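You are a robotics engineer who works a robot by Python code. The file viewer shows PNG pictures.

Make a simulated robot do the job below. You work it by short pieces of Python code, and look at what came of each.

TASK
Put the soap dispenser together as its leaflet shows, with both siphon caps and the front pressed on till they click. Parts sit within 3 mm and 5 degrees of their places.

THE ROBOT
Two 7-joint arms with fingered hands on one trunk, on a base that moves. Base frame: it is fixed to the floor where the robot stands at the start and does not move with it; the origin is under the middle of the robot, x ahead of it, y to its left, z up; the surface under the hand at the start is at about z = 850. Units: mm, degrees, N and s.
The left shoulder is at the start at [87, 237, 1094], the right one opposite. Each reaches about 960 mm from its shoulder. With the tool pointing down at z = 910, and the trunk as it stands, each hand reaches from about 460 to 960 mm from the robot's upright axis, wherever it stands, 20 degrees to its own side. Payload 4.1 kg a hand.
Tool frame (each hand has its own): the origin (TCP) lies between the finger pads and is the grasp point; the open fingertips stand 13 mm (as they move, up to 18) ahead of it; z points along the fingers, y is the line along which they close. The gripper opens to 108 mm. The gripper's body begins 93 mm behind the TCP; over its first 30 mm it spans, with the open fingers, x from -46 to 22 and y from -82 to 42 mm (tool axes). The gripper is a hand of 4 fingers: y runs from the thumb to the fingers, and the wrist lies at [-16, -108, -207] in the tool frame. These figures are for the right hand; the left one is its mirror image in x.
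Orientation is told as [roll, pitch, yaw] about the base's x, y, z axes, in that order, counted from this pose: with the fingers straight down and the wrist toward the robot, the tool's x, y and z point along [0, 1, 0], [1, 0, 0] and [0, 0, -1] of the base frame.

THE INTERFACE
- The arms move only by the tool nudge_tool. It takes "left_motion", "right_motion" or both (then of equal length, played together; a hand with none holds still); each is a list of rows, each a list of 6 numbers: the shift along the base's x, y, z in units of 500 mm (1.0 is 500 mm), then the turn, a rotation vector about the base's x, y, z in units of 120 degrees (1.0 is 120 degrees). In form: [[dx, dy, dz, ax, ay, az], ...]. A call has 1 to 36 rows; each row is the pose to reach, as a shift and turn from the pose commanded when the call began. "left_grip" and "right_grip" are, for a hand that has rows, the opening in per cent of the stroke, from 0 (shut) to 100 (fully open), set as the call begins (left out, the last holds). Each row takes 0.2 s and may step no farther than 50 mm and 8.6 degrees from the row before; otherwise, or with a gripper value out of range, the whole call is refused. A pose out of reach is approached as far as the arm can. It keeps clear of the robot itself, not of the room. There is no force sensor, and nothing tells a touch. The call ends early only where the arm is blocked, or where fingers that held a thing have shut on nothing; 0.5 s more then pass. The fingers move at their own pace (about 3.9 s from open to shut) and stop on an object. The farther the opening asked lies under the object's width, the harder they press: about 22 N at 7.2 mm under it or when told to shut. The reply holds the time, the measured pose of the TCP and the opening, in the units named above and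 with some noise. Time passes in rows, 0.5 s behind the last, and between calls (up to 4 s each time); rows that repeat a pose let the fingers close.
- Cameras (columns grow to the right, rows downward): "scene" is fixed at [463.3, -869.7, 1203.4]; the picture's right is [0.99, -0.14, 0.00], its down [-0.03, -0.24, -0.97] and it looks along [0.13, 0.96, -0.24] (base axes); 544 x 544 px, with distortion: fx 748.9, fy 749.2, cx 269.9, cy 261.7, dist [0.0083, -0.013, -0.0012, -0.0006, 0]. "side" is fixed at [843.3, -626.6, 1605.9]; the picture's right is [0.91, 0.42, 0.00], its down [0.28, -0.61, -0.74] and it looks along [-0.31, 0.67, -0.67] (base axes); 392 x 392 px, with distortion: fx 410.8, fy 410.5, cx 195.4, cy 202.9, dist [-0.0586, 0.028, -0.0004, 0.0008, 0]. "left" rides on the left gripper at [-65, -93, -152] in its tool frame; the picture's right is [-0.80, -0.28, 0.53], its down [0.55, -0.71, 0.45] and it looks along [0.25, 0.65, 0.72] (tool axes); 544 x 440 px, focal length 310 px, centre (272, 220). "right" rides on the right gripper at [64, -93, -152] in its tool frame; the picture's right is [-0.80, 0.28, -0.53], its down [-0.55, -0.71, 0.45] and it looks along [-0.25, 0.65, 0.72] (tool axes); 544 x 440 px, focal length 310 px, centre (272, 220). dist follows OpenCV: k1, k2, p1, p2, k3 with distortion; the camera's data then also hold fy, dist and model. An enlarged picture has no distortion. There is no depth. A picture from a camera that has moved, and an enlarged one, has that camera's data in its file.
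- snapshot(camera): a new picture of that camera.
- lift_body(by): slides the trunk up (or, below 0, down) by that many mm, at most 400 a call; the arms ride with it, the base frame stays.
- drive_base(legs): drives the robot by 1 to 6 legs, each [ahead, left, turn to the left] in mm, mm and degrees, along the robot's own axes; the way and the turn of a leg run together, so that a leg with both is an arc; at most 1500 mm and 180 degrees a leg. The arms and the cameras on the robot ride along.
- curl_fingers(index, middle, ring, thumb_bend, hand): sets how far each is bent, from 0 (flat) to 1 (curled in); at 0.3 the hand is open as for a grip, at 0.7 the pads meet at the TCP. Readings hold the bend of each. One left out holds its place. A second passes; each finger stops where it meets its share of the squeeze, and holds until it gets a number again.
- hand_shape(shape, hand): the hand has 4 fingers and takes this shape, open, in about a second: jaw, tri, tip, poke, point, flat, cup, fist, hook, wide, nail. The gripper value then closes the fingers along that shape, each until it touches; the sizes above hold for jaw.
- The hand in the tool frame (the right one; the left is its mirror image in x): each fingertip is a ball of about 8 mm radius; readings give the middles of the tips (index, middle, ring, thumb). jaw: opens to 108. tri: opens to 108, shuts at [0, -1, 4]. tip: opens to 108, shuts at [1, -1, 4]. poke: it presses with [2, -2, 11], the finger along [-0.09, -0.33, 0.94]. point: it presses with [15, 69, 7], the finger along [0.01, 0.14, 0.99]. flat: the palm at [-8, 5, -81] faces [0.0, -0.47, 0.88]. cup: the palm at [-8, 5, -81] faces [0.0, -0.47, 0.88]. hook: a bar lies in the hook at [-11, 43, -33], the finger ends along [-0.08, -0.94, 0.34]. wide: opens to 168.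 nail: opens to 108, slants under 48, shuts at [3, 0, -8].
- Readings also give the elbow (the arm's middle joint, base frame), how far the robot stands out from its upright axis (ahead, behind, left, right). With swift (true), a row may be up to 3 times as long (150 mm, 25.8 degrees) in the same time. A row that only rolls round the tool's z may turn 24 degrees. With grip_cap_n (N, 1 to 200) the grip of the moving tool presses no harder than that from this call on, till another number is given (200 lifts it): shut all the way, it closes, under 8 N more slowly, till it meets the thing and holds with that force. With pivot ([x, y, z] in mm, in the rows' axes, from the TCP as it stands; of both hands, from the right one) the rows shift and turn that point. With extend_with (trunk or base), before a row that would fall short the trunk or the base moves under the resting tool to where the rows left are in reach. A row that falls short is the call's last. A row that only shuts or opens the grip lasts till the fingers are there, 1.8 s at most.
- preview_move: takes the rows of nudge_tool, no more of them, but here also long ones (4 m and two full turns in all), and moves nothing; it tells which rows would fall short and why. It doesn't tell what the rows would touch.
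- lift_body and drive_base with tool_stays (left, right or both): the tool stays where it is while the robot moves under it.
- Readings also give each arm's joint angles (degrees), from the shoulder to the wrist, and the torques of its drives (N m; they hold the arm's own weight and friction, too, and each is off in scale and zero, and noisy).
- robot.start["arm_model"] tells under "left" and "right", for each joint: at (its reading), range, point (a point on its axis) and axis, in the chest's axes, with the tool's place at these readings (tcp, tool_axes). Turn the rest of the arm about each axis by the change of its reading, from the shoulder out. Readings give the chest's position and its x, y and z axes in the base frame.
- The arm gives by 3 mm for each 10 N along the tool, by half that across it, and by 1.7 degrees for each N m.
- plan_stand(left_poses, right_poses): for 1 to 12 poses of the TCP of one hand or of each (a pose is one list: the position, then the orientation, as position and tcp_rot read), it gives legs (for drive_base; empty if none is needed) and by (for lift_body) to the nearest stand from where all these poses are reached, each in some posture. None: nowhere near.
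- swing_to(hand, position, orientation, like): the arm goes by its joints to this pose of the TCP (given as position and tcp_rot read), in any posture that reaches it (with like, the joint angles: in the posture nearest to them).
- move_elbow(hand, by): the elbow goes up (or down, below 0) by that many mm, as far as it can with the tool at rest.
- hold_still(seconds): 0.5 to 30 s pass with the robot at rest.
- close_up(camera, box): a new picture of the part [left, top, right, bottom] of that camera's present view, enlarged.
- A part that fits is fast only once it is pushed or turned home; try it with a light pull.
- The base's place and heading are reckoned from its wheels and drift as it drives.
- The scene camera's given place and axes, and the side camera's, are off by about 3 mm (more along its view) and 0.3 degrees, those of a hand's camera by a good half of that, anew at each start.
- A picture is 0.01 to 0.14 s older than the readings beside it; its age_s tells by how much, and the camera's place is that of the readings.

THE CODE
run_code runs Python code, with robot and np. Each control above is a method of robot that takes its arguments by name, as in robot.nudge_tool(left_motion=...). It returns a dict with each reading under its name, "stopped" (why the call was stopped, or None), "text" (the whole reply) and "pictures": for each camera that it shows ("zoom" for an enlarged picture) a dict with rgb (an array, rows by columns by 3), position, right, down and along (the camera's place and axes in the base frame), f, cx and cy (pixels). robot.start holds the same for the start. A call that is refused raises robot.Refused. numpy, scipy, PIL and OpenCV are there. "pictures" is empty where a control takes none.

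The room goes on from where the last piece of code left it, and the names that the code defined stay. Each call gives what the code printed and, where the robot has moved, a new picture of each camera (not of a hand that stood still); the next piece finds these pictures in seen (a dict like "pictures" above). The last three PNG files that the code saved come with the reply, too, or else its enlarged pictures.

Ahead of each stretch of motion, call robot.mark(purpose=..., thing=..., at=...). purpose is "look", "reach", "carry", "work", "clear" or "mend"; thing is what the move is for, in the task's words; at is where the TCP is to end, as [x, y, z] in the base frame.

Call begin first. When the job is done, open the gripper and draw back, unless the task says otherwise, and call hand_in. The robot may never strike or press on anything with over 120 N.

Request:
begin()

```text
The code runs in /workdir/runs/start0.
t: 0.0
left_position: [571.6, 358.9, 1080.2]
left_tcp_rot: [-0.1, 0.1, 0.0]
left_opening: 107.4
left_shape: jaw
left_bend: [0.3, 0.3, 0.3, 0.3]
left_fingertips: [[-9.3, 60.5, 4.1], [10.4, 61.9, 3.6], [28.4, 61.6, -0.4], [6.4, -61.1, 2.1]]
left_joint angles: [52.1, 77.7, -16.2, 126.3, 76.3, -96.9, 53.3]
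left_joint torques: [16.18, 11.24, 9.65, -1.59, -1.16, 0.56, -0.16]
left_elbow: [260.6, 580.1, 1099.0]
right_position: [551.8, -105.8, 1083.2]
right_tcp_rot: [-0.1, 0.0, 0.0]
right_opening: 107.9
right_shape: jaw
right_bend: [0.3, 0.3, 0.3, 0.3]
right_fingertips: [[9.5, 61.2, 4.0], [-9.8, 61.5, 4.5], [-28.2, 61.6, 0.2], [-6.2, -61.1, 1.7]]
right_joint angles: [91.7, 57.1, -50.4, 110.4, -104.8, 99.7, -111.0]
right_joint torques: [19.12, 6.22, 8.76, -2.58, -0.55, -0.16, 0.09]
right_elbow: [399.0, -442.6, 1204.5]
trunk travel left (down, up): [-592.0, 348.0]
robot x, y, heading: [-0.5, 2.0, -0.1]
stands out: [654.0, 289.0, 660.0, 515.0]
chest position: [2.9, 0.5, 1085.6]
chest axes: [[1.0, 0.0, -0.0039], [0.0, 1.0, -0.0009], [0.0039, 0.0009, 1.0]]
at 0 s; pictures: scene, right, left, side
```

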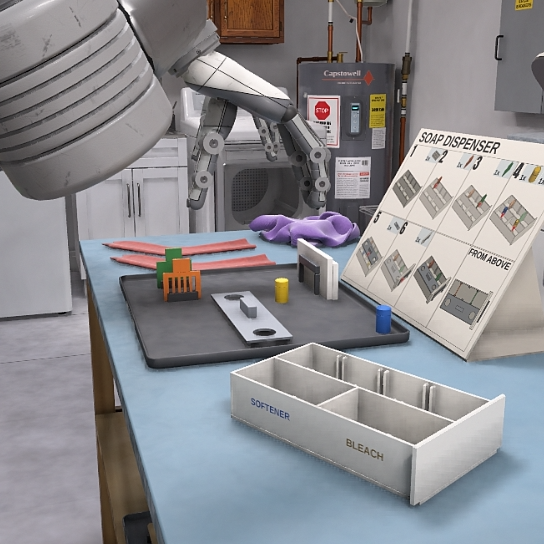

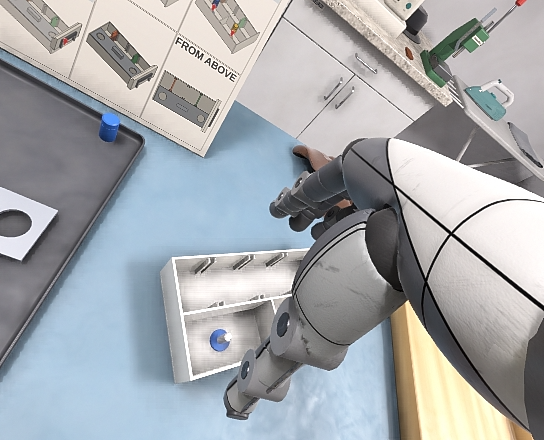

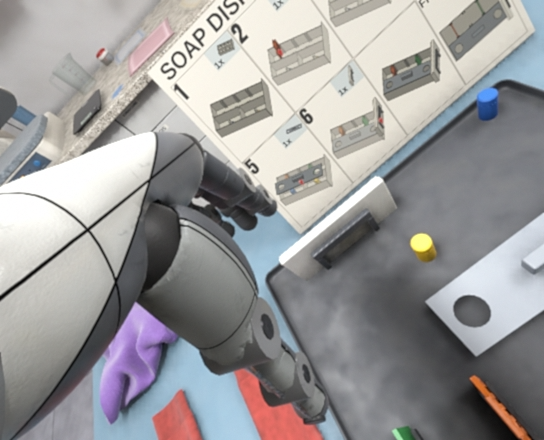

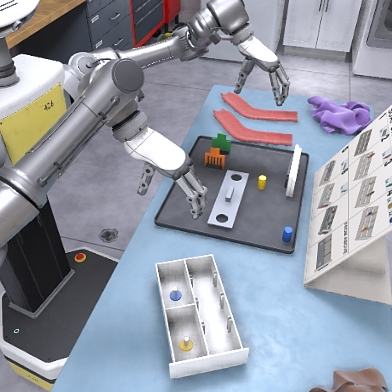

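```python
from PIL import Image
import cv2
print(robot.start.keys())
print(robot.start['arm_model'])
def cu(cam, box, name=None):
    r = robot.close_up(camera=cam, box=box)
    p = r['pictures']['zoom']
    if name: Image.fromarray(p['rgb']).save(name+'.png')
    return p
a=cu('scene',[335,120,544,370],'a')
print({k:v for k,v in a.items() if k!='rgb'}, a['rgb'].shape)
b=cu('left',[150,0,544,240],'b')
c=cu('right',[0,0,290,160],'c')
```

```text
dict_keys(['stopped', 'text', 't', 'left_position', 'left_tcp_rot', 'left_opening', 'left_shape', 'left_bend', 'left_fingertips', 'left_joint angles', 'left_joint torques', 'left_elbow', 'right_position', 'right_tcp_rot', 'right_opening', 'right_shape', 'right_bend', 'right_fingertips', 'right_joint angles', 'right_joint torques', 'right_elbow', 'trunk travel left (down, up)', 'robot x, y, heading', 'stands out', 'chest position', 'chest axes', 'pictures', 'arm_model'])
{'left': {'at': [52.06, 77.67, -16.21, 126.29, 76.34, -96.94, 53.31], 'range': [[-66.0, 170.0], [-23.0, 147.0], [-147.0, 147.0], [2.0, 144.0], [-164.0, 164.0], [-115.0, 115.0], [-172.0, 172.0]], 'point': [[65.8, 164.7, 0.7], [82.9, 235.8, 8.8], [127.6, 341.6, 5.4], [256.3, 578.6, 14.5], [322.9, 512.1, 72.0], [453.9, 372.3, 205.9], [487.2, 372.4, 162.2]], 'axis': [[0.0011, -0.9551, -0.2964], [0.6119, -0.2337, 0.7556], [-0.3887, -0.9209, 0.0299], [0.4907, -0.2344, -0.8392], [-0.3986, 0.7961, -0.4553], [-0.637, -0.5975, -0.487], [-0.6068, -0.001, 0.7949]], 'slides': [False, False, False, False, False, False, False], 'tcp': [563.4, 356.3, -0.3], 'tool_axes': [[-0.0006, 1.0, 0.0008], [1.0, 0.0006, 0.0062], [0.0062, 0.0008, -1.0]]}, 'right': {'at': [91.66, 57.11, -50.39, 110.36, -104.85, 99.67, -110.95], 'range': [[-66.0, 170.0], [-23.0, 147.0], [-147.0, 147.0], [2.0, 144.0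], [-164.0, 164.0], [-115.0, 115.0], [-172.0, 172.0]], 'point': [[65.8, -166.6, 0.4], [87.4, -233.6, 21.8], [175.4, -303.3, 46.3], [395.6, -442.0, 117.7], [442.2, -354.4, 165.7], [433.8, -124.5, 206.9], [467.2, -124.5, 163.2]], 'axis': [[-0.0011, -0.9556, 0.2947], [0.0327, -0.2946, -0.9551], [0.7658, -0.6067, 0.2134], [-0.4347, -0.2438, 0.867], [0.178, 0.9204, 0.3481], [-0.742, 0.3578, -0.5669], [0.6073, 0.0005, -0.7945]], 'slides': [False, False, False, False, False, False, False], 'tcp': [543.5, -108.2, 0.7], 'tool_axes': [[-0.0001, 1.0, 0.0005], [1.0, 0.0001, 0.0069], [0.0069, 0.0005, -1.0]]}}
{'position': array([ 463.3, -869.7, 1203.4]), 'right': array([ 0.9908, -0.1357,  0.    ]), 'down': array([-0.0331, -0.242 , -0.9697]), 'along': array([ 0.1316,  0.9607, -0.2443]), 'f': 1630.4, 'cx': -73.2, 'cy': 307.9, 'age_s': 0.118} (544, 544, 3)
at 0 s; pictures: a.png, b.png, c.png
```

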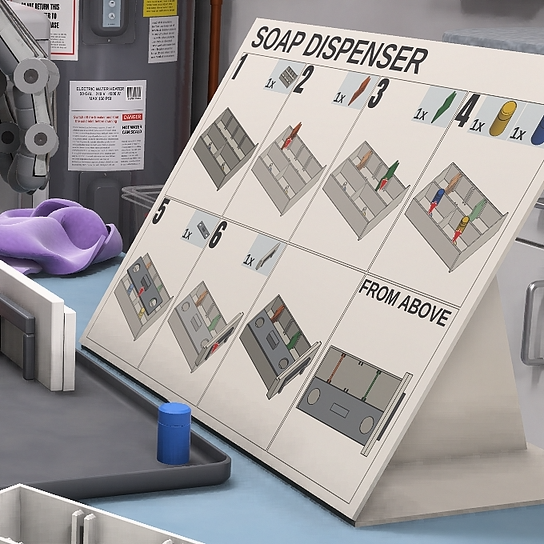

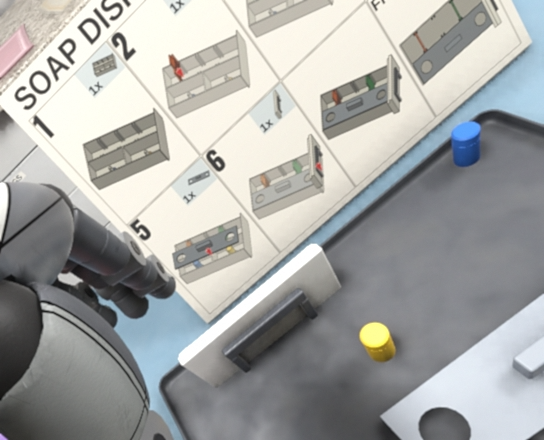

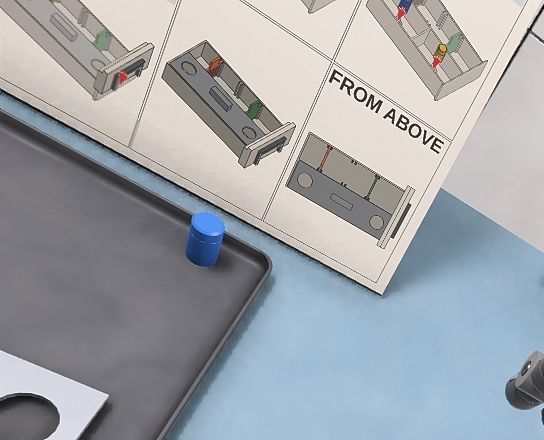

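```python
def mosaic(ims, name, cols=2):
    ims=[i['rgb'] if isinstance(i,dict) else i for i in ims]
    h=max(i.shape[0] for i in ims); w=max(i.shape[1] for i in ims)
    rows=(len(ims)+cols-1)//cols
    M=np.zeros((rows*h,cols*w,3),np.uint8)
    for k,i in enumerate(ims):
        M[(k//cols)*h:(k//cols)*h+i.shape[0],(k%cols)*w:(k%cols)*w+i.shape[1]]=i
    Image.fromarray(M).save(name+'.png')
def cuc(cam,cx,cy,s):
    return cu(cam,[cx-s/2,cy-s/2,cx+s/2,cy+s/2])
L=[cuc('scene',425,185,90),cuc('scene',498,200,90),cuc('scene',385,255,90),cuc('scene',450,285,90)]
mosaic(L,'a')
L2=[cu('right',[0,0,90,73]),cu('right',[75,15,165,88]),cu('right',[145,60,235,133]),cu('right',[180,0,270,73])]
mosaic(L2,'b')
L3=[cu('left',[260,10,350,83]),cu('left',[260,135,350,208]),cu('left',[315,90,405,163]),cu('left',[370,30,460,103])]
mosaic(L3,'c')
```

```text
at 0 s; pictures: a.png, b.png, c.png
```

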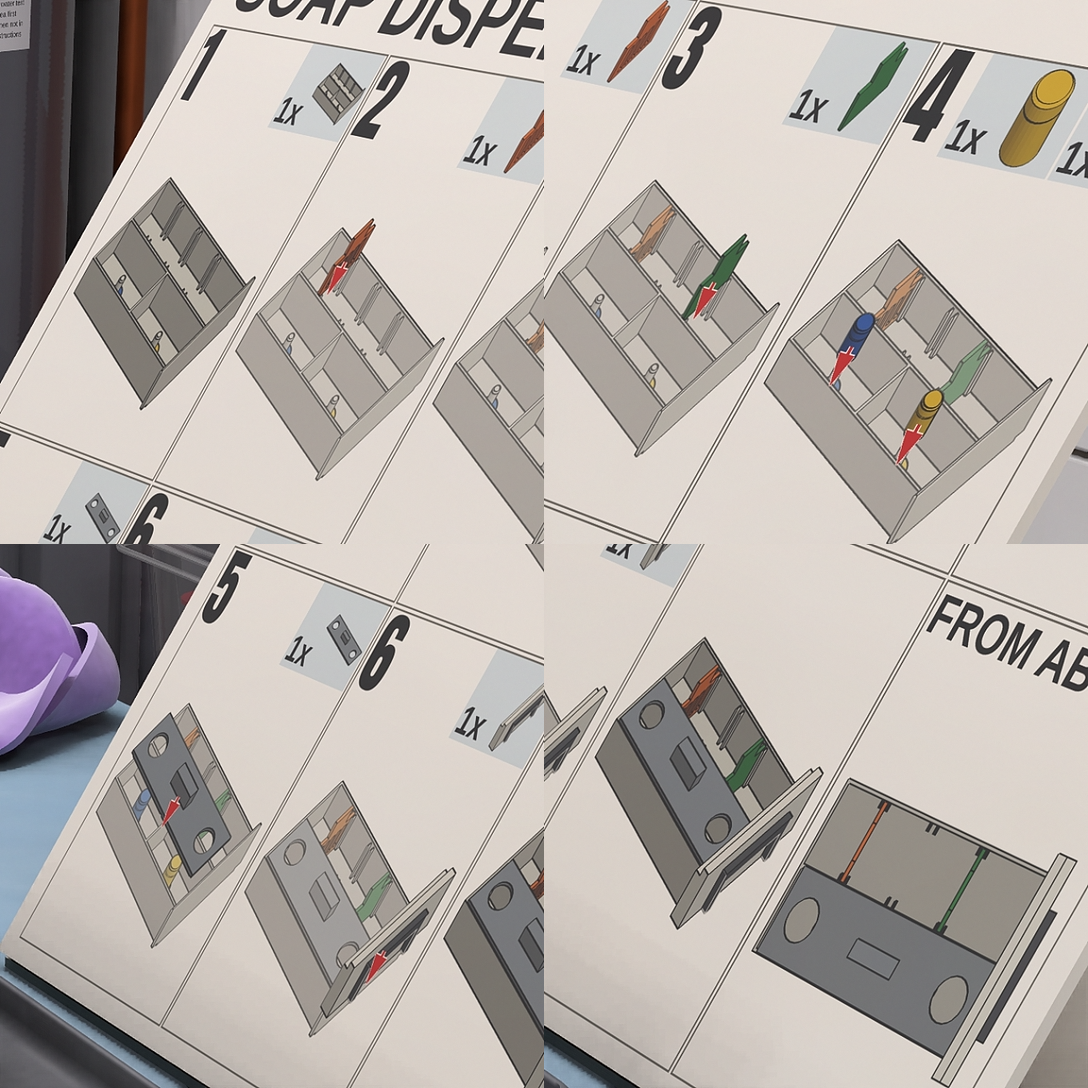

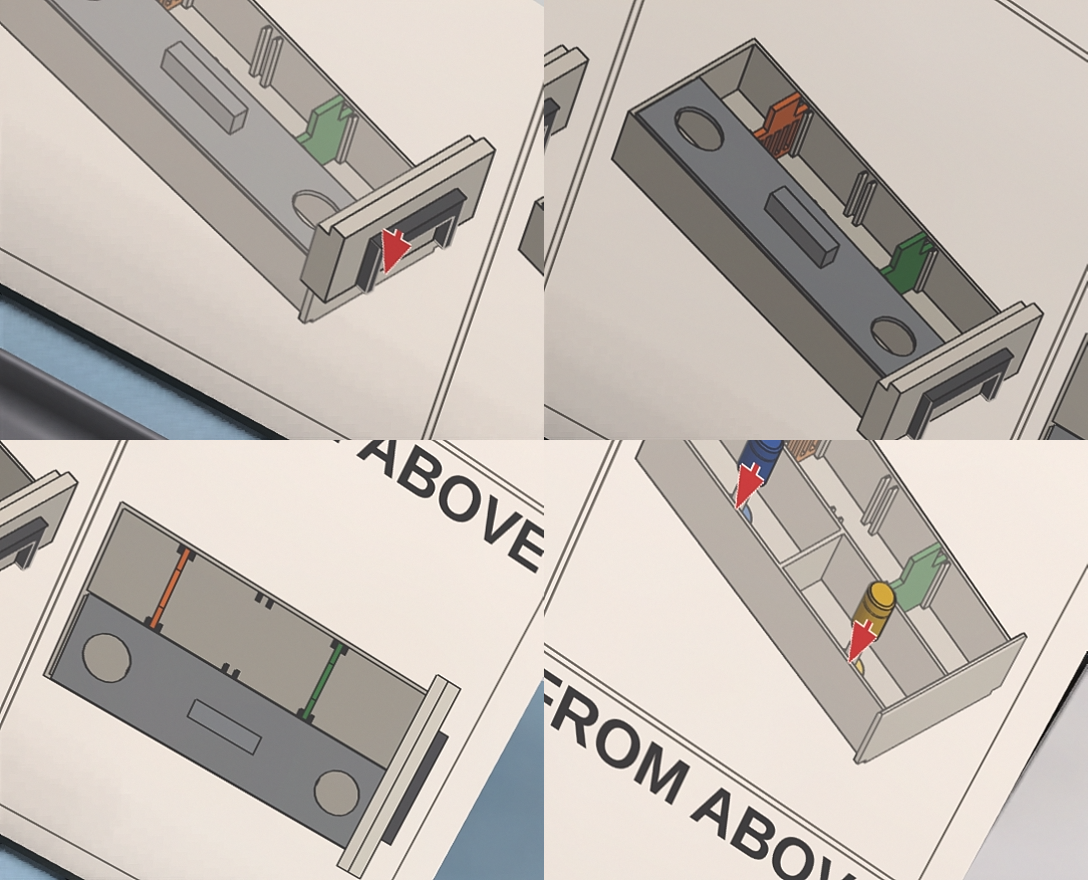

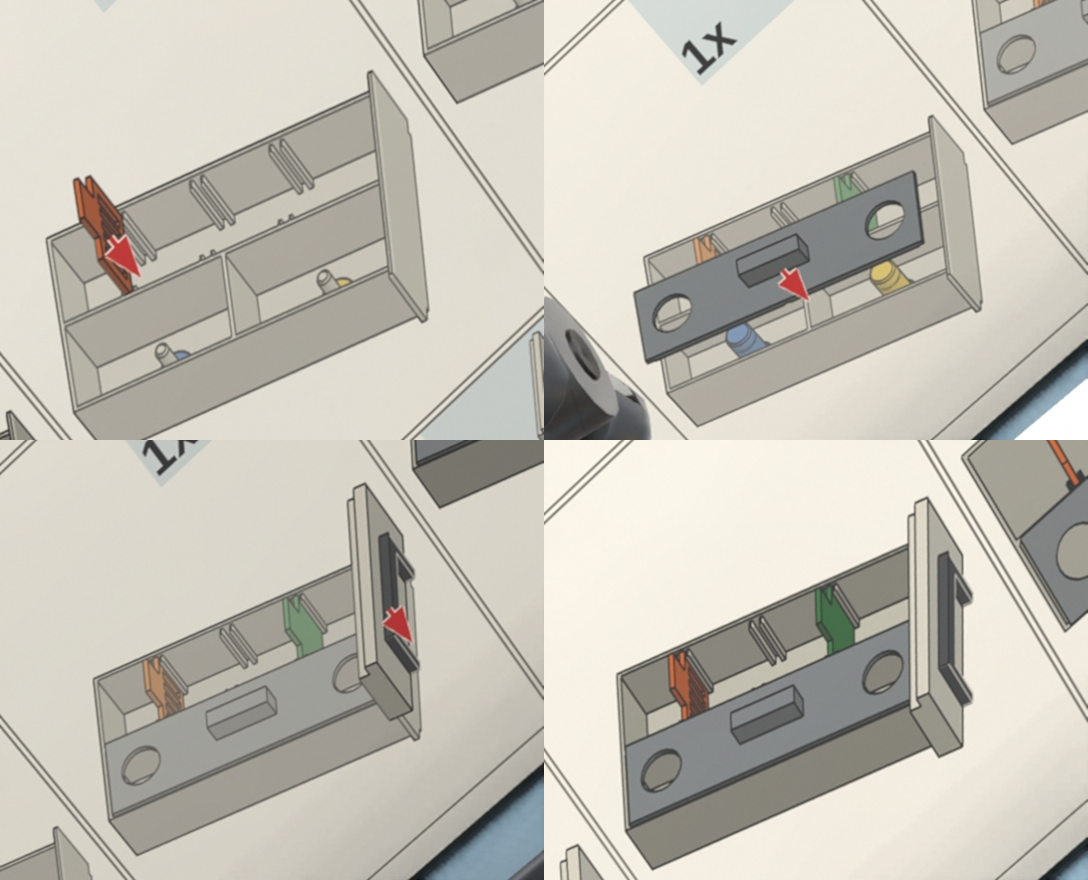

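```python
Z={}
Z['s_div']=cuc('scene',180,275,90)
Z['s_front']=cuc('scene',315,270,90)
Z['s_cover']=cuc('scene',250,315,95)
Z['s_blue']=cuc('scene',383,320,90)
mosaic([Z['s_div'],Z['s_front'],Z['s_cover'],Z['s_blue']],'a')
Z['d_div']=cuc('side',218,152,65)
Z['d_front']=cuc('side',285,172,65)
Z['d_cover']=cuc('side',230,200,70)
Z['d_blue']=cuc('side',287,232,65)
mosaic([Z['d_div'],Z['d_front'],Z['d_cover'],Z['d_blue']],'b')
Z['s_dr']=cu('scene',[222,280,512,544])
Z['d_dr']=cuc('side',200,316,135)
Z['r_dr']=cu('right',[150,245,330,390])
Z['l_front']=cu('left',[270,165,410,280])
mosaic([Z['s_dr'],Z['d_dr'],Z['r_dr'],Z['l_front']],'c')
```

```text
at 0 s; pictures: a.png, b.png, c.png
```

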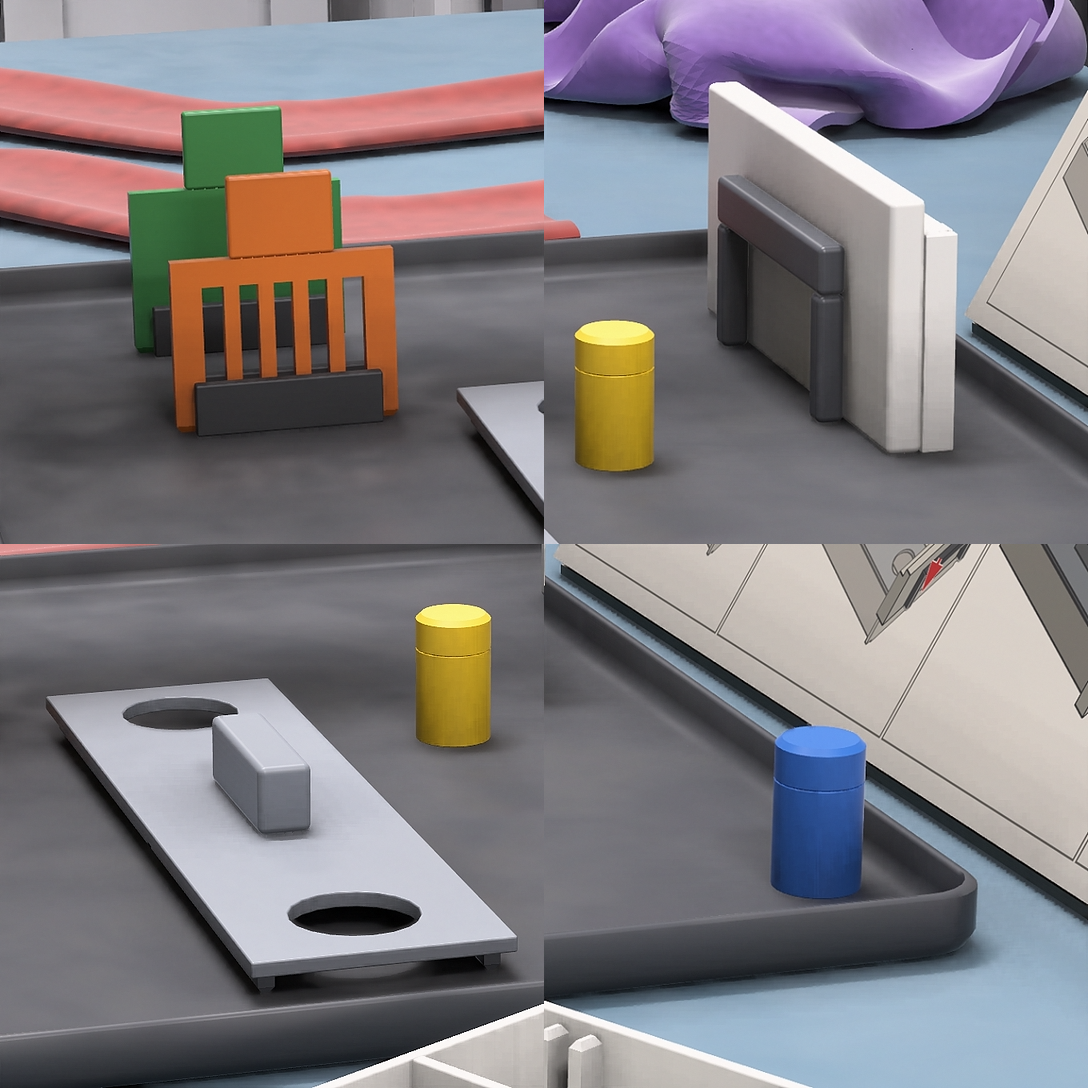

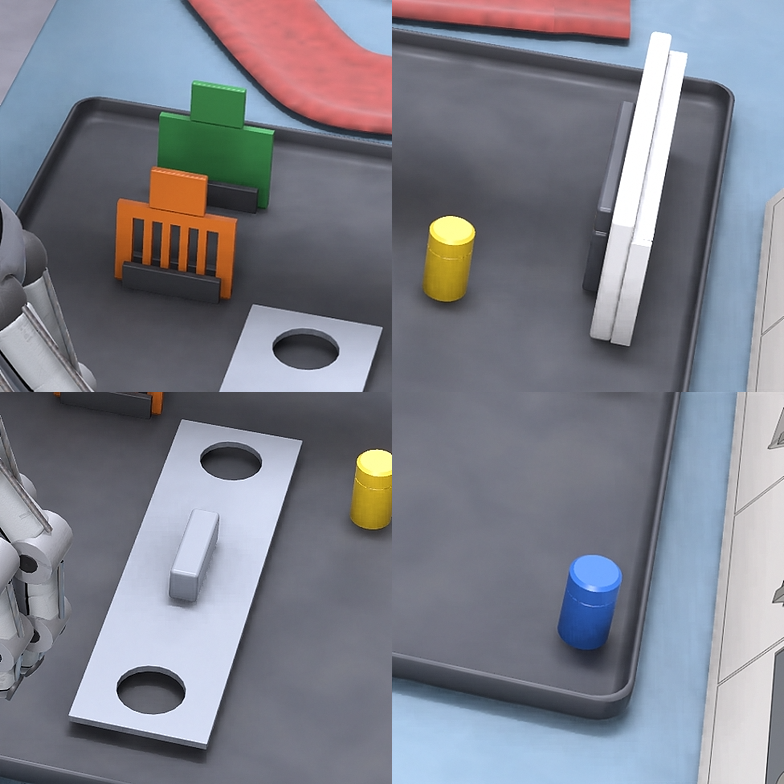

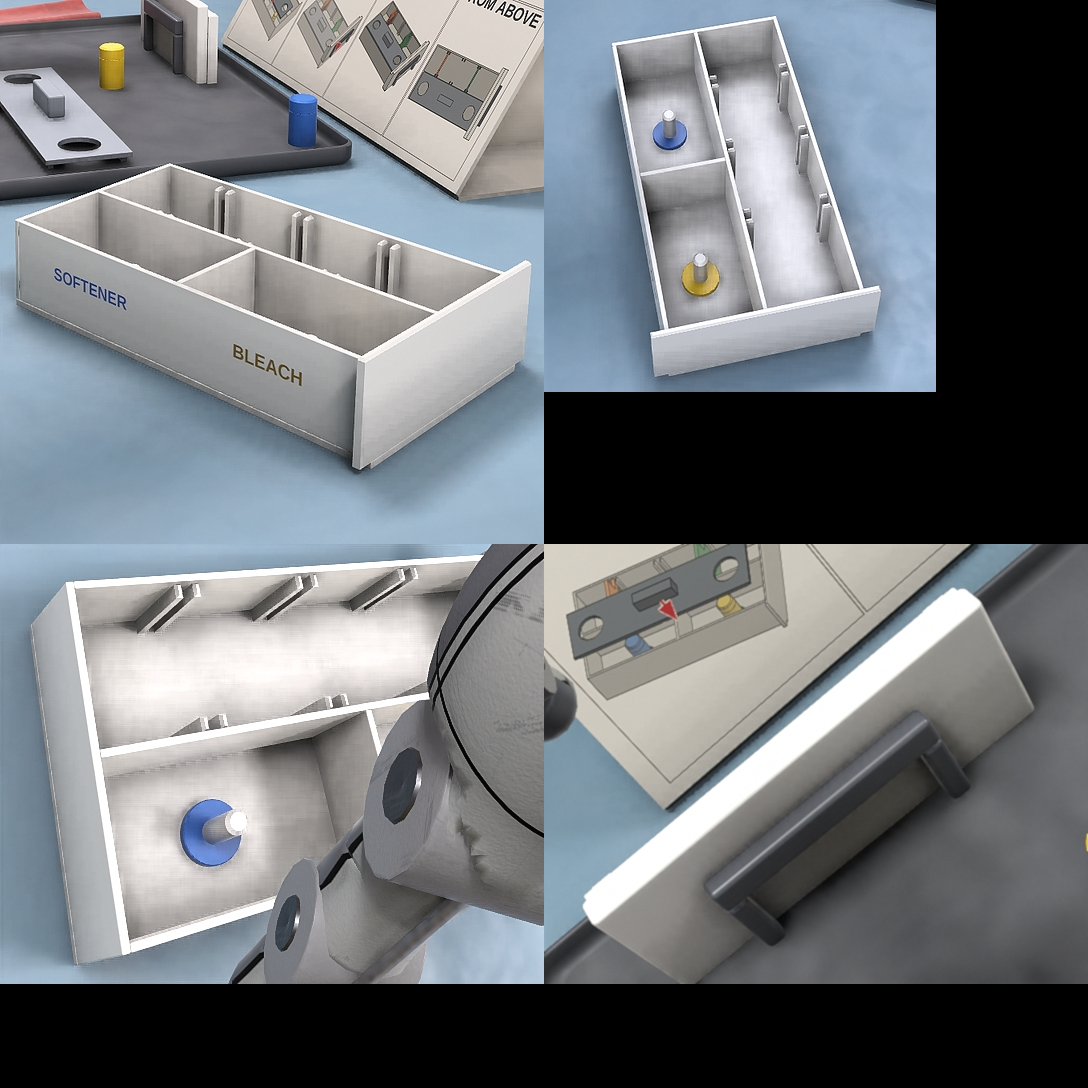

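```python
from scipy.spatial.transform import Rotation as Rot
from scipy.optimize import least_squares
np.set_printoptions(precision=2,suppress=True,linewidth=150)
def ray(p,u,v):
    d=np.array(p['along'])+np.array(p['right'])*(u-p['cx'])/p['f']+np.array(p['down'])*(v-p['cy'])/p['f']
    return np.array(p['position'],float),d/np.linalg.norm(d)
def proj(p,X):
    X=np.atleast_2d(X)-np.array(p['position'])
    z=X@np.array(p['along'])
    return np.stack([p['cx']+p['f']*(X@np.array(p['right']))/z,p['cy']+p['f']*(X@np.array(p['down']))/z],1)
def onz(p,u,v,z):
    o,d=ray(p,u,v); return o+d*(z-o[2])/d[2]
def tri(*obs):
    A=np.zeros((3,3));b=np.zeros(3);R=[]
    for p,u,v in obs:
        o,d=ray(p,u,v);M=np.eye(3)-np.outer(d,d);A+=M;b+=M@o;R.append((o,M))
    X=np.linalg.solve(A,b)
    return X,[round(float(np.linalg.norm(M@(X-o))),2) for o,M in R]
def grid(p,scale=2,step=50):
    im=cv2.resize(p['rgb'] if isinstance(p,dict) else p,None,fx=scale,fy=scale,interpolation=cv2.INTER_CUBIC)
    return im
Z['s_d1']=cuc('scene',262,385,90)
Z['s_d2']=cuc('scene',335,375,90)
Z['s_d3']=cuc('scene',430,465,90)
Z['s_d4']=cuc('scene',470,420,90)
mosaic([Z['s_d1'],Z['s_d2'],Z['s_d3'],Z['s_d4']],'a')
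Z['d_d1']=cuc('side',186,284,66)
Z['d_d2']=cuc('side',212,310,66)
Z['d_d3']=cuc('side',190,352,66)
Z['d_d4']=cuc('side',225,345,66)
mosaic([Z['d_d1'],Z['d_d2'],Z['d_d3'],Z['d_d4']],'b')
Z['r_d1']=cu('right',[155,240,245,313])
Z['r_d2']=cu('right',[220,240,310,313])
Z['r_d3']=cu('right',[160,315,250,388])
Z['r_d4']=cu('right',[200,285,290,358])
mosaic([Z['r_d1'],Z['r_d2'],Z['r_d3'],Z['r_d4']],'c')
for k in ['scene','side','left','right']:
    print(k,{a:b for a,b in robot.start['pictures'][k].items() if a!='rgb'})
print({a:b for a,b in Z['r_d1'].items() if a!='rgb'})
print({a:b for a,b in Z['r_d2'].items() if a!='rgb'})
```

```text
scene {'position': array([ 463.3, -869.7, 1203.4]), 'right': array([ 0.99, -0.14,  0.  ]), 'down': array([-0.03, -0.24, -0.97]), 'along': array([ 0.13,  0.96, -0.24]), 'f': 748.9, 'cx': 269.9, 'cy': 261.7, 'fy': 749.2, 'dist': array([ 0.01, -0.01, -0.  , -0.  ,  0.  ]), 'model': 'radial', 'age_s': 0.118}
side {'position': array([ 843.3, -626.6, 1605.9]), 'right': array([0.91, 0.42, 0.  ]), 'down': array([ 0.28, -0.61, -0.74]), 'along': array([-0.31,  0.67, -0.67]), 'f': 410.8, 'cx': 195.4, 'cy': 202.9, 'fy': 410.5, 'dist': array([-0.06,  0.03, -0.  ,  0.  ,  0.  ]), 'model': 'radial', 'age_s': 0.127}
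left {'position': array([ 479.1,  294.4, 1232.6]), 'right': array([-0.28, -0.8 , -0.53]), 'down': array([-0.71,  0.55, -0.45]), 'along': array([ 0.65,  0.25, -0.72]), 'f': 309.7, 'cx': 272.0, 'cy': 220.0, 'age_s': 0.031}
right {'position': array([ 460.2,  -41.6, 1234. ]), 'right': array([ 0.28, -0.8 ,  0.53]), 'down': array([-0.71, -0.55, -0.45]), 'along': array([ 0.65, -0.25, -0.72]), 'f': 309.7, 'cx': 272.0, 'cy': 220.0, 'age_s': 0.049}
{'position': array([ 460.2,  -41.6, 1234. ]), 'right': array([ 0.28, -0.8 ,  0.53]), 'down': array([-0.71, -0.55, -0.45]), 'along': array([ 0.65, -0.25, -0.72]), 'f': 1866.8, 'cx': 706.0, 'cy': -120.5, 'age_s': 0.049}
{'position': array([ 460.2,  -41.6, 1234. ]), 'right': array([ 0.28, -0.8 ,  0.53]), 'down': array([-0.71, -0.55, -0.45]), 'along': array([ 0.65, -0.25, -0.72]), 'f': 1866.8, 'cx': 314.2, 'cy': -120.5, 'age_s': 0.049}
at 0 s; pictures: a.png, b.png, c.png
```

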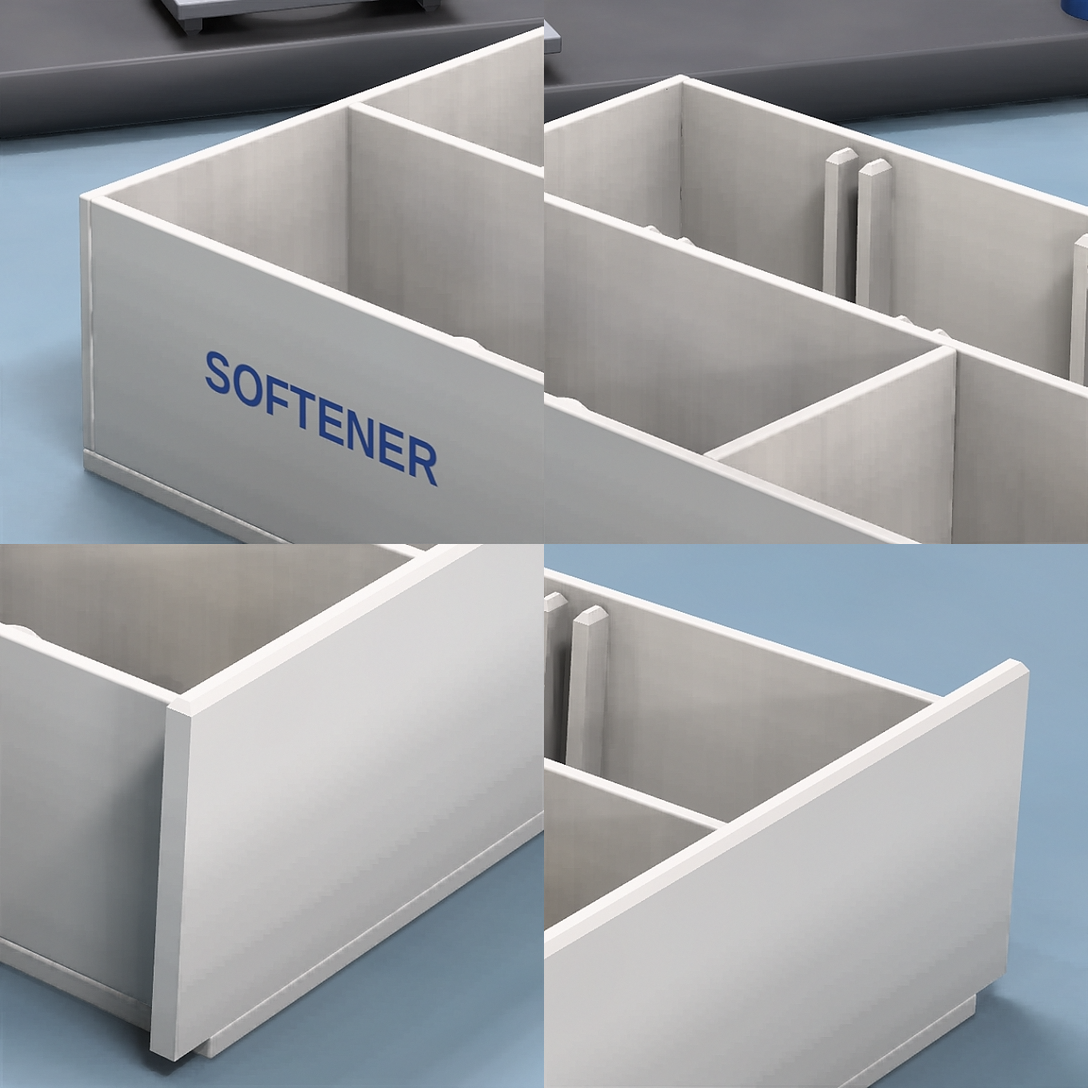

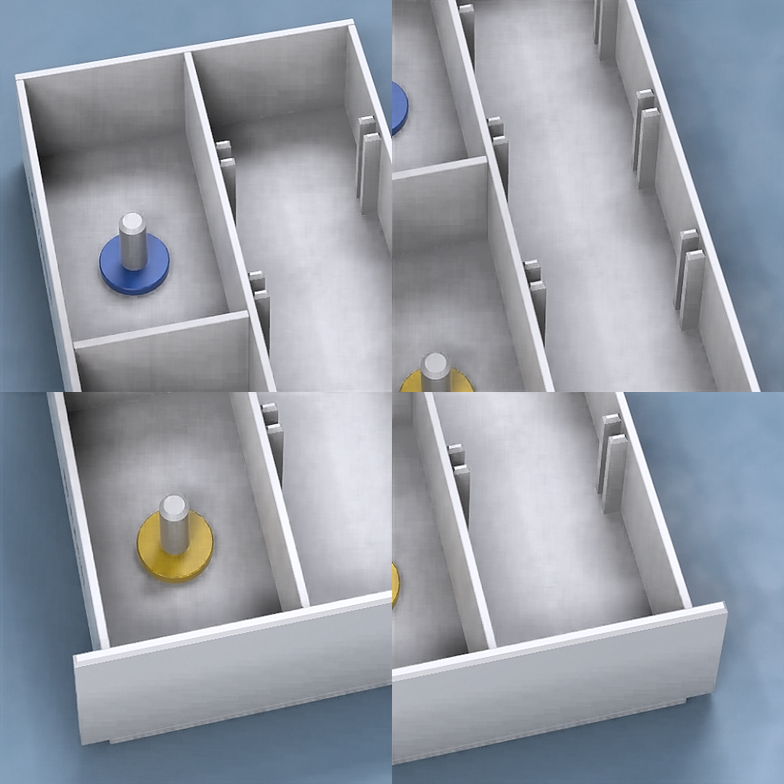

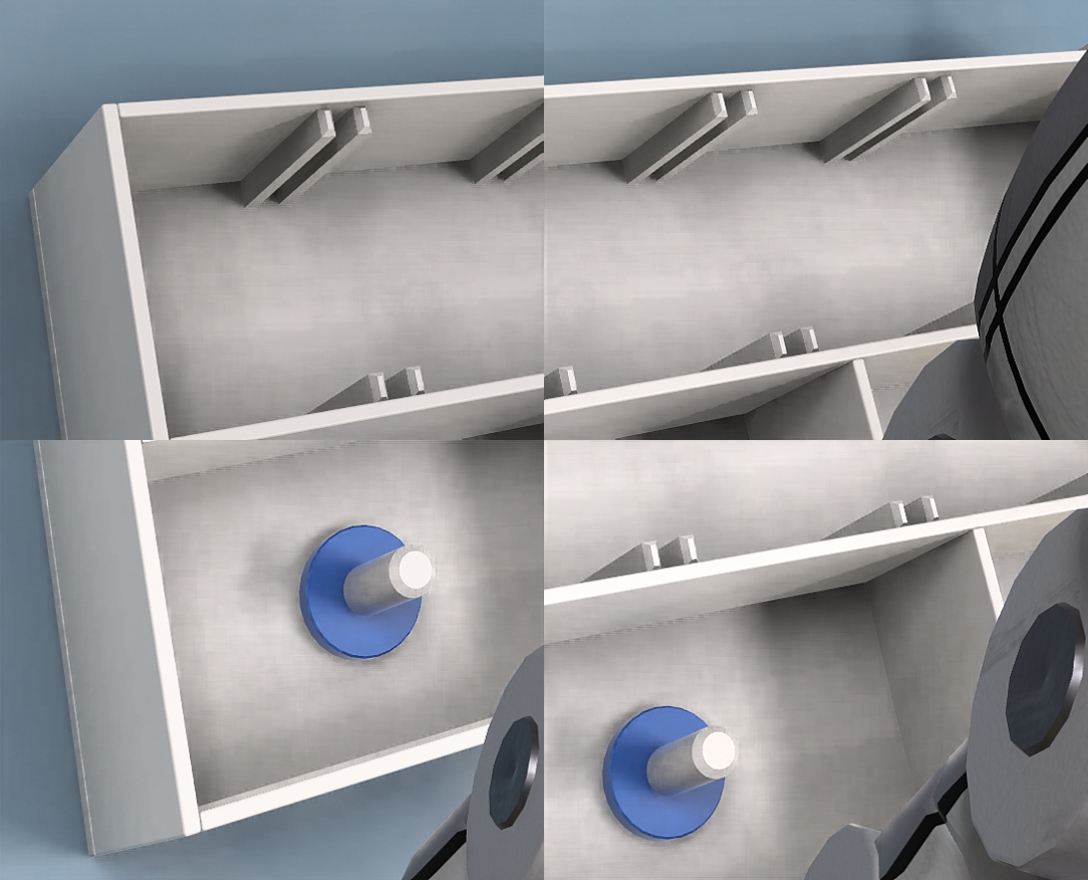

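```python
Z['r_blue']=cu('right',[65,90,155,163])
Z['r_cover']=cu('right',[0,185,95,262])
Z['l_blue']=cu('left',[445,70,535,143])
Z['l_yel']=cu('left',[380,210,470,283])
mosaic([Z['r_blue'],Z['r_cover'],Z['l_blue'],Z['l_yel']],'a')
Z['l_cov']=cu('left',[420,285,510,358])
Z['l_or']=cu('left',[454,367,544,440])
Z['l_f1']=cu('left',[270,215,360,288])
Z['l_f2']=cu('left',[325,168,415,241])
mosaic([Z['l_cov'],Z['l_or'],Z['l_f1'],Z['l_f2']],'b')
Z['s_rh']=cuc('scene',260,150,170)
Z['d_rh']=cuc('side',172,180,90)
Z['r_f1']=cu('right',[260,160,360,241])
Z['r_f2']=cu('right',[205,345,305,426])
mosaic([Z['s_rh'],Z['d_rh'],Z['r_f1'],Z['r_f2']],'c')
print(tri((Z['s_d1'],80,195),(Z['d_d1'],16,75),(Z['r_d3'],185,395)))
print(tri((Z['s_d2'],138,75),(Z['d_d1'],353,20),(Z['r_d1'],104,104)))
print(tri((Z['s_d1'],84,469),(Z['r_d3'],89,416)))
print(tri((Z['s_d3'],174,517),(Z['d_d3'],82,352)))
print(tri((Z['s_d4'],462,432),(Z['d_d4'],320,300)))
print(tri((Z['s_d3'],191,172),(Z['d_d3'],76,272)))
print(tri((Z['s_d4'],485,127),(Z['d_d4'],335,217)))
print(tri((Z['d_d1'],132,221),(Z['r_d3'],414,130)))
print(tri((Z['s_blue'],277,194),(Z['d_blue'],203,179)))
print(tri((Z['s_front'],71,329),(Z['d_front'],60,229)))
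```

```text
(array([ 522.23, -140.82,  901.07]), [1.07, 0.67, 1.47])
(array([625.25, -62.54, 900.43]), [1.25, 0.49, 1.63])
(array([ 522.58, -141.01,  849.15]), [1.2, 1.2])
(array([ 657.68, -337.08,  854.27]), [0.68, 0.68])
(array([ 775.14, -247.99,  852.91]), [0.67, 0.67])
(array([ 657.66, -336.18,  906.16]), [0.5, 0.5])
(array([ 775.14, -246.86,  905.22]), [0.5, 0.5])
(array([ 584.71, -168.37,  882.3 ]), [1.17, 1.17])
(array([756.82,  99.77, 886.01]), [0.27, 0.27])
(array([637.3 , 266.95, 885.16]), [0.93, 0.93])
at 0 s; pictures: a.png, b.png, c.png
```

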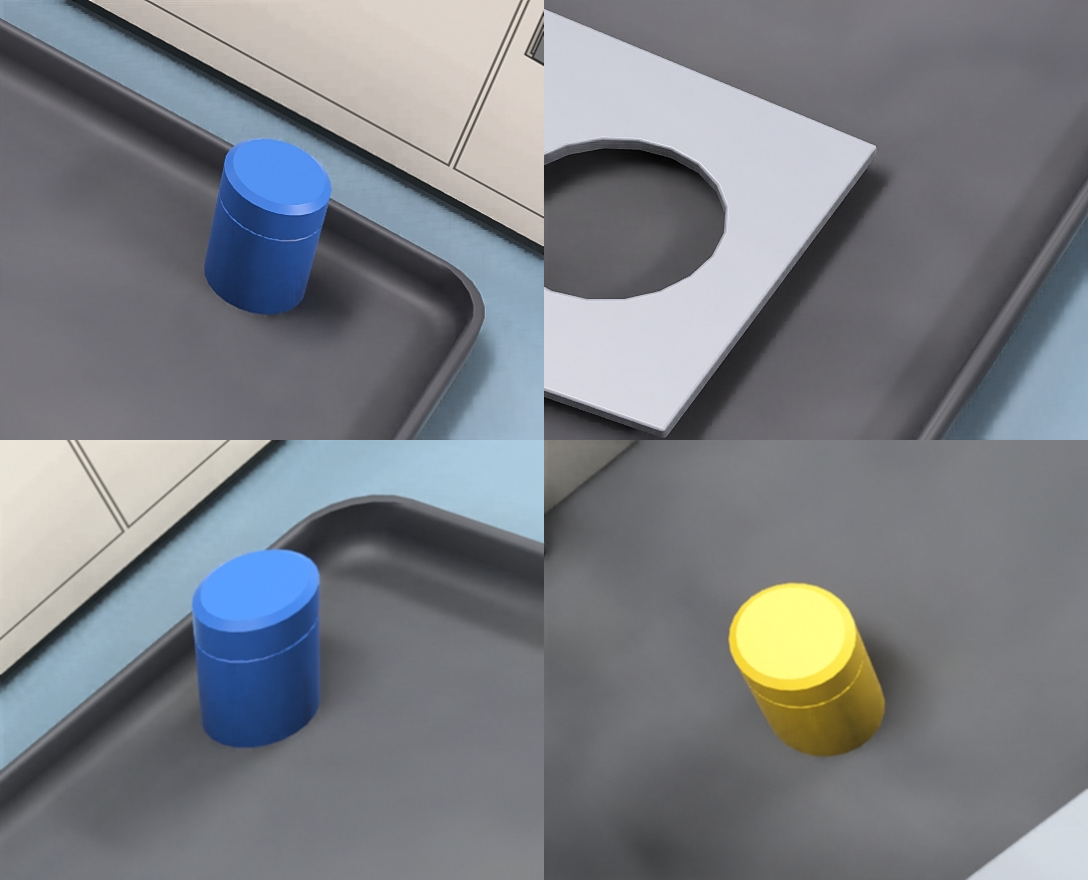

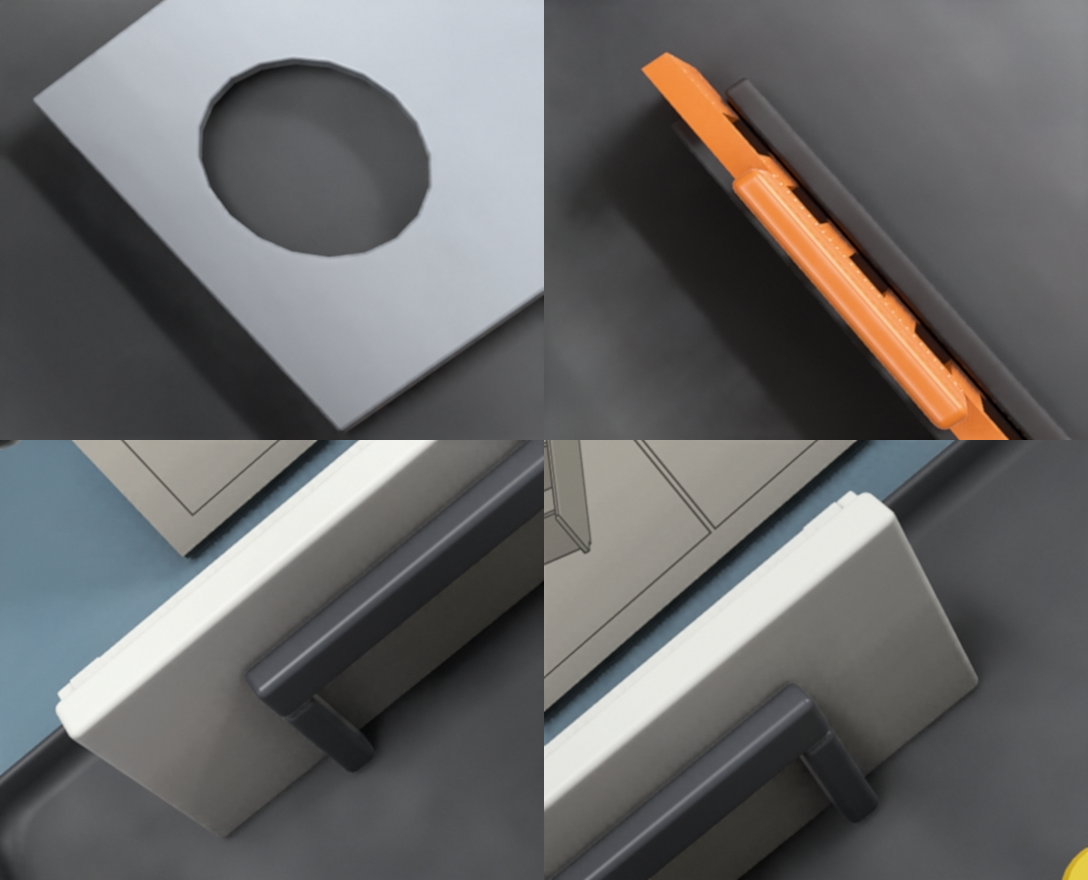

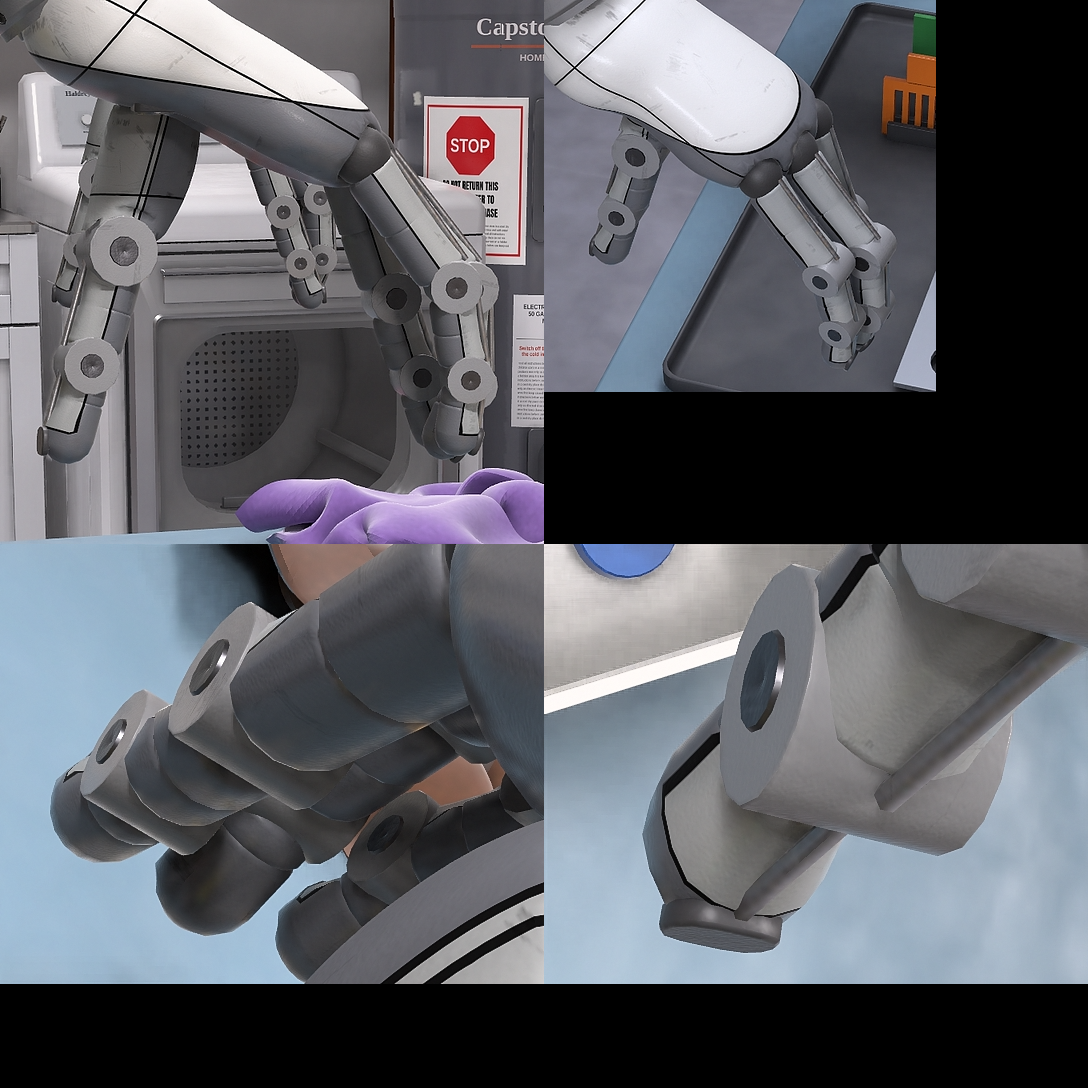

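```python
CAMOF={'s':'scene','d':'side','r':'right','l':'left'}
for k,p in Z.items(): p['cam']=CAMOF[k[0]]; p['shot']=0
OBS={
'A':[('s_d1',80,195),('d_d1',16,75),('r_d3',185,395)],
'B':[('s_d2',138,75),('d_d1',353,20),('r_d1',104,104)],
'Ab':[('s_d1',84,469),('r_d3',89,416)],
'FLb':[('s_d3',174,517),('d_d3',82,352)],
'FRb':[('s_d4',462,432),('d_d4',320,300)],
'FLt':[('s_d3',191,172),('d_d3',76,272)],
'FRt':[('s_d4',485,127),('d_d4',335,217)],
'pegB':[('d_d1',132,221),('r_d3',414,130)],
'blue':[('s_blue',277,194),('d_blue',203,179),('r_blue',278,173),('l_blue',256,146)],
'yel':[('s_front',71,329),('s_cover',453,69),('d_front',60,229),('l_yel',247,192)],
'C1':[('s_cover',47,152),('d_cover',182,28),('l_cov',342,428)],
'C2':[('s_cover',270,134),('d_cover',302,48),('l_cov',34,99)],
'C3':[('s_cover',517,392),('d_cover',206,352),('r_cover',332,147)],
'C4':[('s_cover',252,419),('d_cover',69,324),('r_cover',119,431)],
}
COR={c:np.zeros(6) for c in ['scene','side','left','right']}
def corr(p,c=None):
    c=COR[p['cam']] if c is None else c
    R=np.stack([p['right'],p['down'],p['along']],1)
    U,_,V=np.linalg.svd(R);R=U@V
    R2=R@Rot.from_rotvec(np.radians(c[3:])).as_matrix()
    q=dict(p);q['position']=np.array(p['position'])+R@c[:3];q['right'],q['down'],q['along']=R2.T
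    return q
names=list(OBS)
X0=np.array([tri(*[(Z[k],u,v) for k,u,v in OBS[n]])[0] for n in names])
cams=list(COR)
SIG={'scene':[2,2,4,.2,.2,.2],'side':[2,2,4,.2,.2,.2],'left':[1.1,1.1,2,.12,.12,.12],'right':[1.1,1.1,2,.12,.12,.12]}
def res(x,verb=False):
    C={c:x[6*i:6*i+6] for i,c in enumerate(cams)};X=dict(zip(names,x[24:].reshape(-1,3)))
    r=[]
    for n in names:
        for k,u,v in OBS[n]:
            e=proj(corr(Z[k],C[Z[k]['cam']]),X[n])[0]-[u,v]
            if verb: print(n,k,e)
            r+=list(e/1.0)
    for c in cams: r+=list(C[c]/SIG[c])
    for a,b in [('A','B'),('FLb','FRb'),('FLt','FRt'),('blue','yel'),('C1','C2'),('C2','C3'),('C3','C4')]:
        r.append((X[a][2]-X[b][2])/0.15)
    for a,b in [('A','Ab'),('FLb','FLt'),('FRb','FRt')]:
        r+=list((X[a][:2]-X[b][:2])/0.2)
    return np.array(r)
s=least_squares(res,np.r_[np.zeros(24),X0.ravel()])
res(s.x,True)
for i,c in enumerate(cams): COR[c]=s.x[6*i:6*i+6];print(c,COR[c])
PT=dict(zip(names,s.x[24:].reshape(-1,3)))
for n in names: print(n,PT[n])
```

```text
A s_d1 [0.11 0.21]
A d_d1 [-0.56 -0.19]
A r_d3 [ 0.08 -0.1 ]
B s_d2 [ 0.66 -0.  ]
B d_d1 [ 0.06 -0.99]
B r_d1 [-0.08  0.58]
Ab s_d1 [ 0.1  -0.06]
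Ab r_d3 [-0.2 -0. ]
FLb s_d3 [-0.1   0.59]
FLb d_d3 [ 0.62 -0.88]
FRb s_d4 [-0.31 -0.27]
FRb d_d4 [ 0.43 -0.82]
FLt s_d3 [ 0.02 -0.53]
FLt d_d3 [-0.37  0.87]
FRt s_d4 [0.15 0.04]
FRt d_d4 [-0.31  1.26]
pegB d_d1 [ 0.52 -0.1 ]
pegB r_d3 [0.06 0.27]
blue s_blue [-0.13  0.18]
blue d_blue [ 0.3  -0.47]
blue r_blue [ 0.26 -0.41]
blue l_blue [0.3  0.16]
yel s_front [0.05 0.34]
yel s_cover [ 0.74 -0.53]
yel d_front [0.05 0.08]
yel l_yel [0.24 0.53]
C1 s_cover [ 0.11 -0.24]
C1 d_cover [-0.3   0.24]
C1 l_cov [-0.03  0.03]
C2 s_cover [-1.59 -0.41]
C2 d_cover [0.08 1.33]
C2 l_cov [-0.42 -0.66]
C3 s_cover [0.02 0.49]
C3 d_cover [0.15 0.07]
C3 r_cover [-0.12 -0.02]
C4 s_cover [0.08 0.04]
C4 d_cover [-0.77 -0.35]
C4 r_cover [ 0.07 -0.24]
scene [ 2.49 -0.05 -1.84  0.31 -0.22  0.01]
side [ 0.69 -1.52  2.73  0.06 -0.1  -0.14]
left [0.36 0.27 2.49 0.04 0.04 0.14]
right [ 0.32  0.55 -3.14 -0.06  0.02  0.16]
A [ 520.94 -139.96  904.5 ]
B [623.65 -62.11 904.49]
Ab [ 520.93 -140.    853.1 ]
FLb [ 657.72 -335.01  857.14]
FRb [ 774.43 -246.59  857.08]
FLt [ 657.7  -334.96  909.5 ]
FRt [ 774.37 -246.42  909.55]
pegB [ 582.94 -167.33  884.57]
blue [754.73  97.57 892.59]
yel [635.33 262.42 892.61]
C1 [523.59 284.04 866.78]
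C2 [586.89 293.87 866.79]
C3 [621.41  67.87 866.82]
C4 [558.05  58.17 866.8 ]
at 0 s; pictures: none, as the robot has not moved
```

```python
def crop(p,x0,y0,w,h,s=4,pts=None,lines=None,tick=10):
    im=p['rgb'] if isinstance(p,dict) else p
    M=np.array([[s,0,-x0*s],[0,s,-y0*s]],float)
    o=cv2.warpAffine(im,M,(int(w*s),int(h*s)),flags=cv2.INTER_CUBIC)
    if lines is not None:
        for a,b in lines:
            cv2.line(o,tuple(np.int32(np.round((np.array(a)-[x0,y0])*s*16))),tuple(np.int32(np.round((np.array(b)-[x0,y0])*s*16))),(255,0,255),1,cv2.LINE_AA,4)
    if pts is not None:
        for q in pts: cv2.circle(o,tuple(np.int32(np.round((np.array(q)-[x0,y0])*s))),2,(255,0,0),-1)
    return o
mosaic([crop(Z['s_div'],110,90,320,360,3)],'a',1)
mosaic([crop(Z['d_div'],100,70,200,240,4)],'b',1)
mosaic([crop(Z['s_front'],140,60,300,410,2.5),crop(Z['d_front'],180,20,130,340,3)],'c',2)
```

```text
at 0 s; pictures: a.png, b.png, c.png
```

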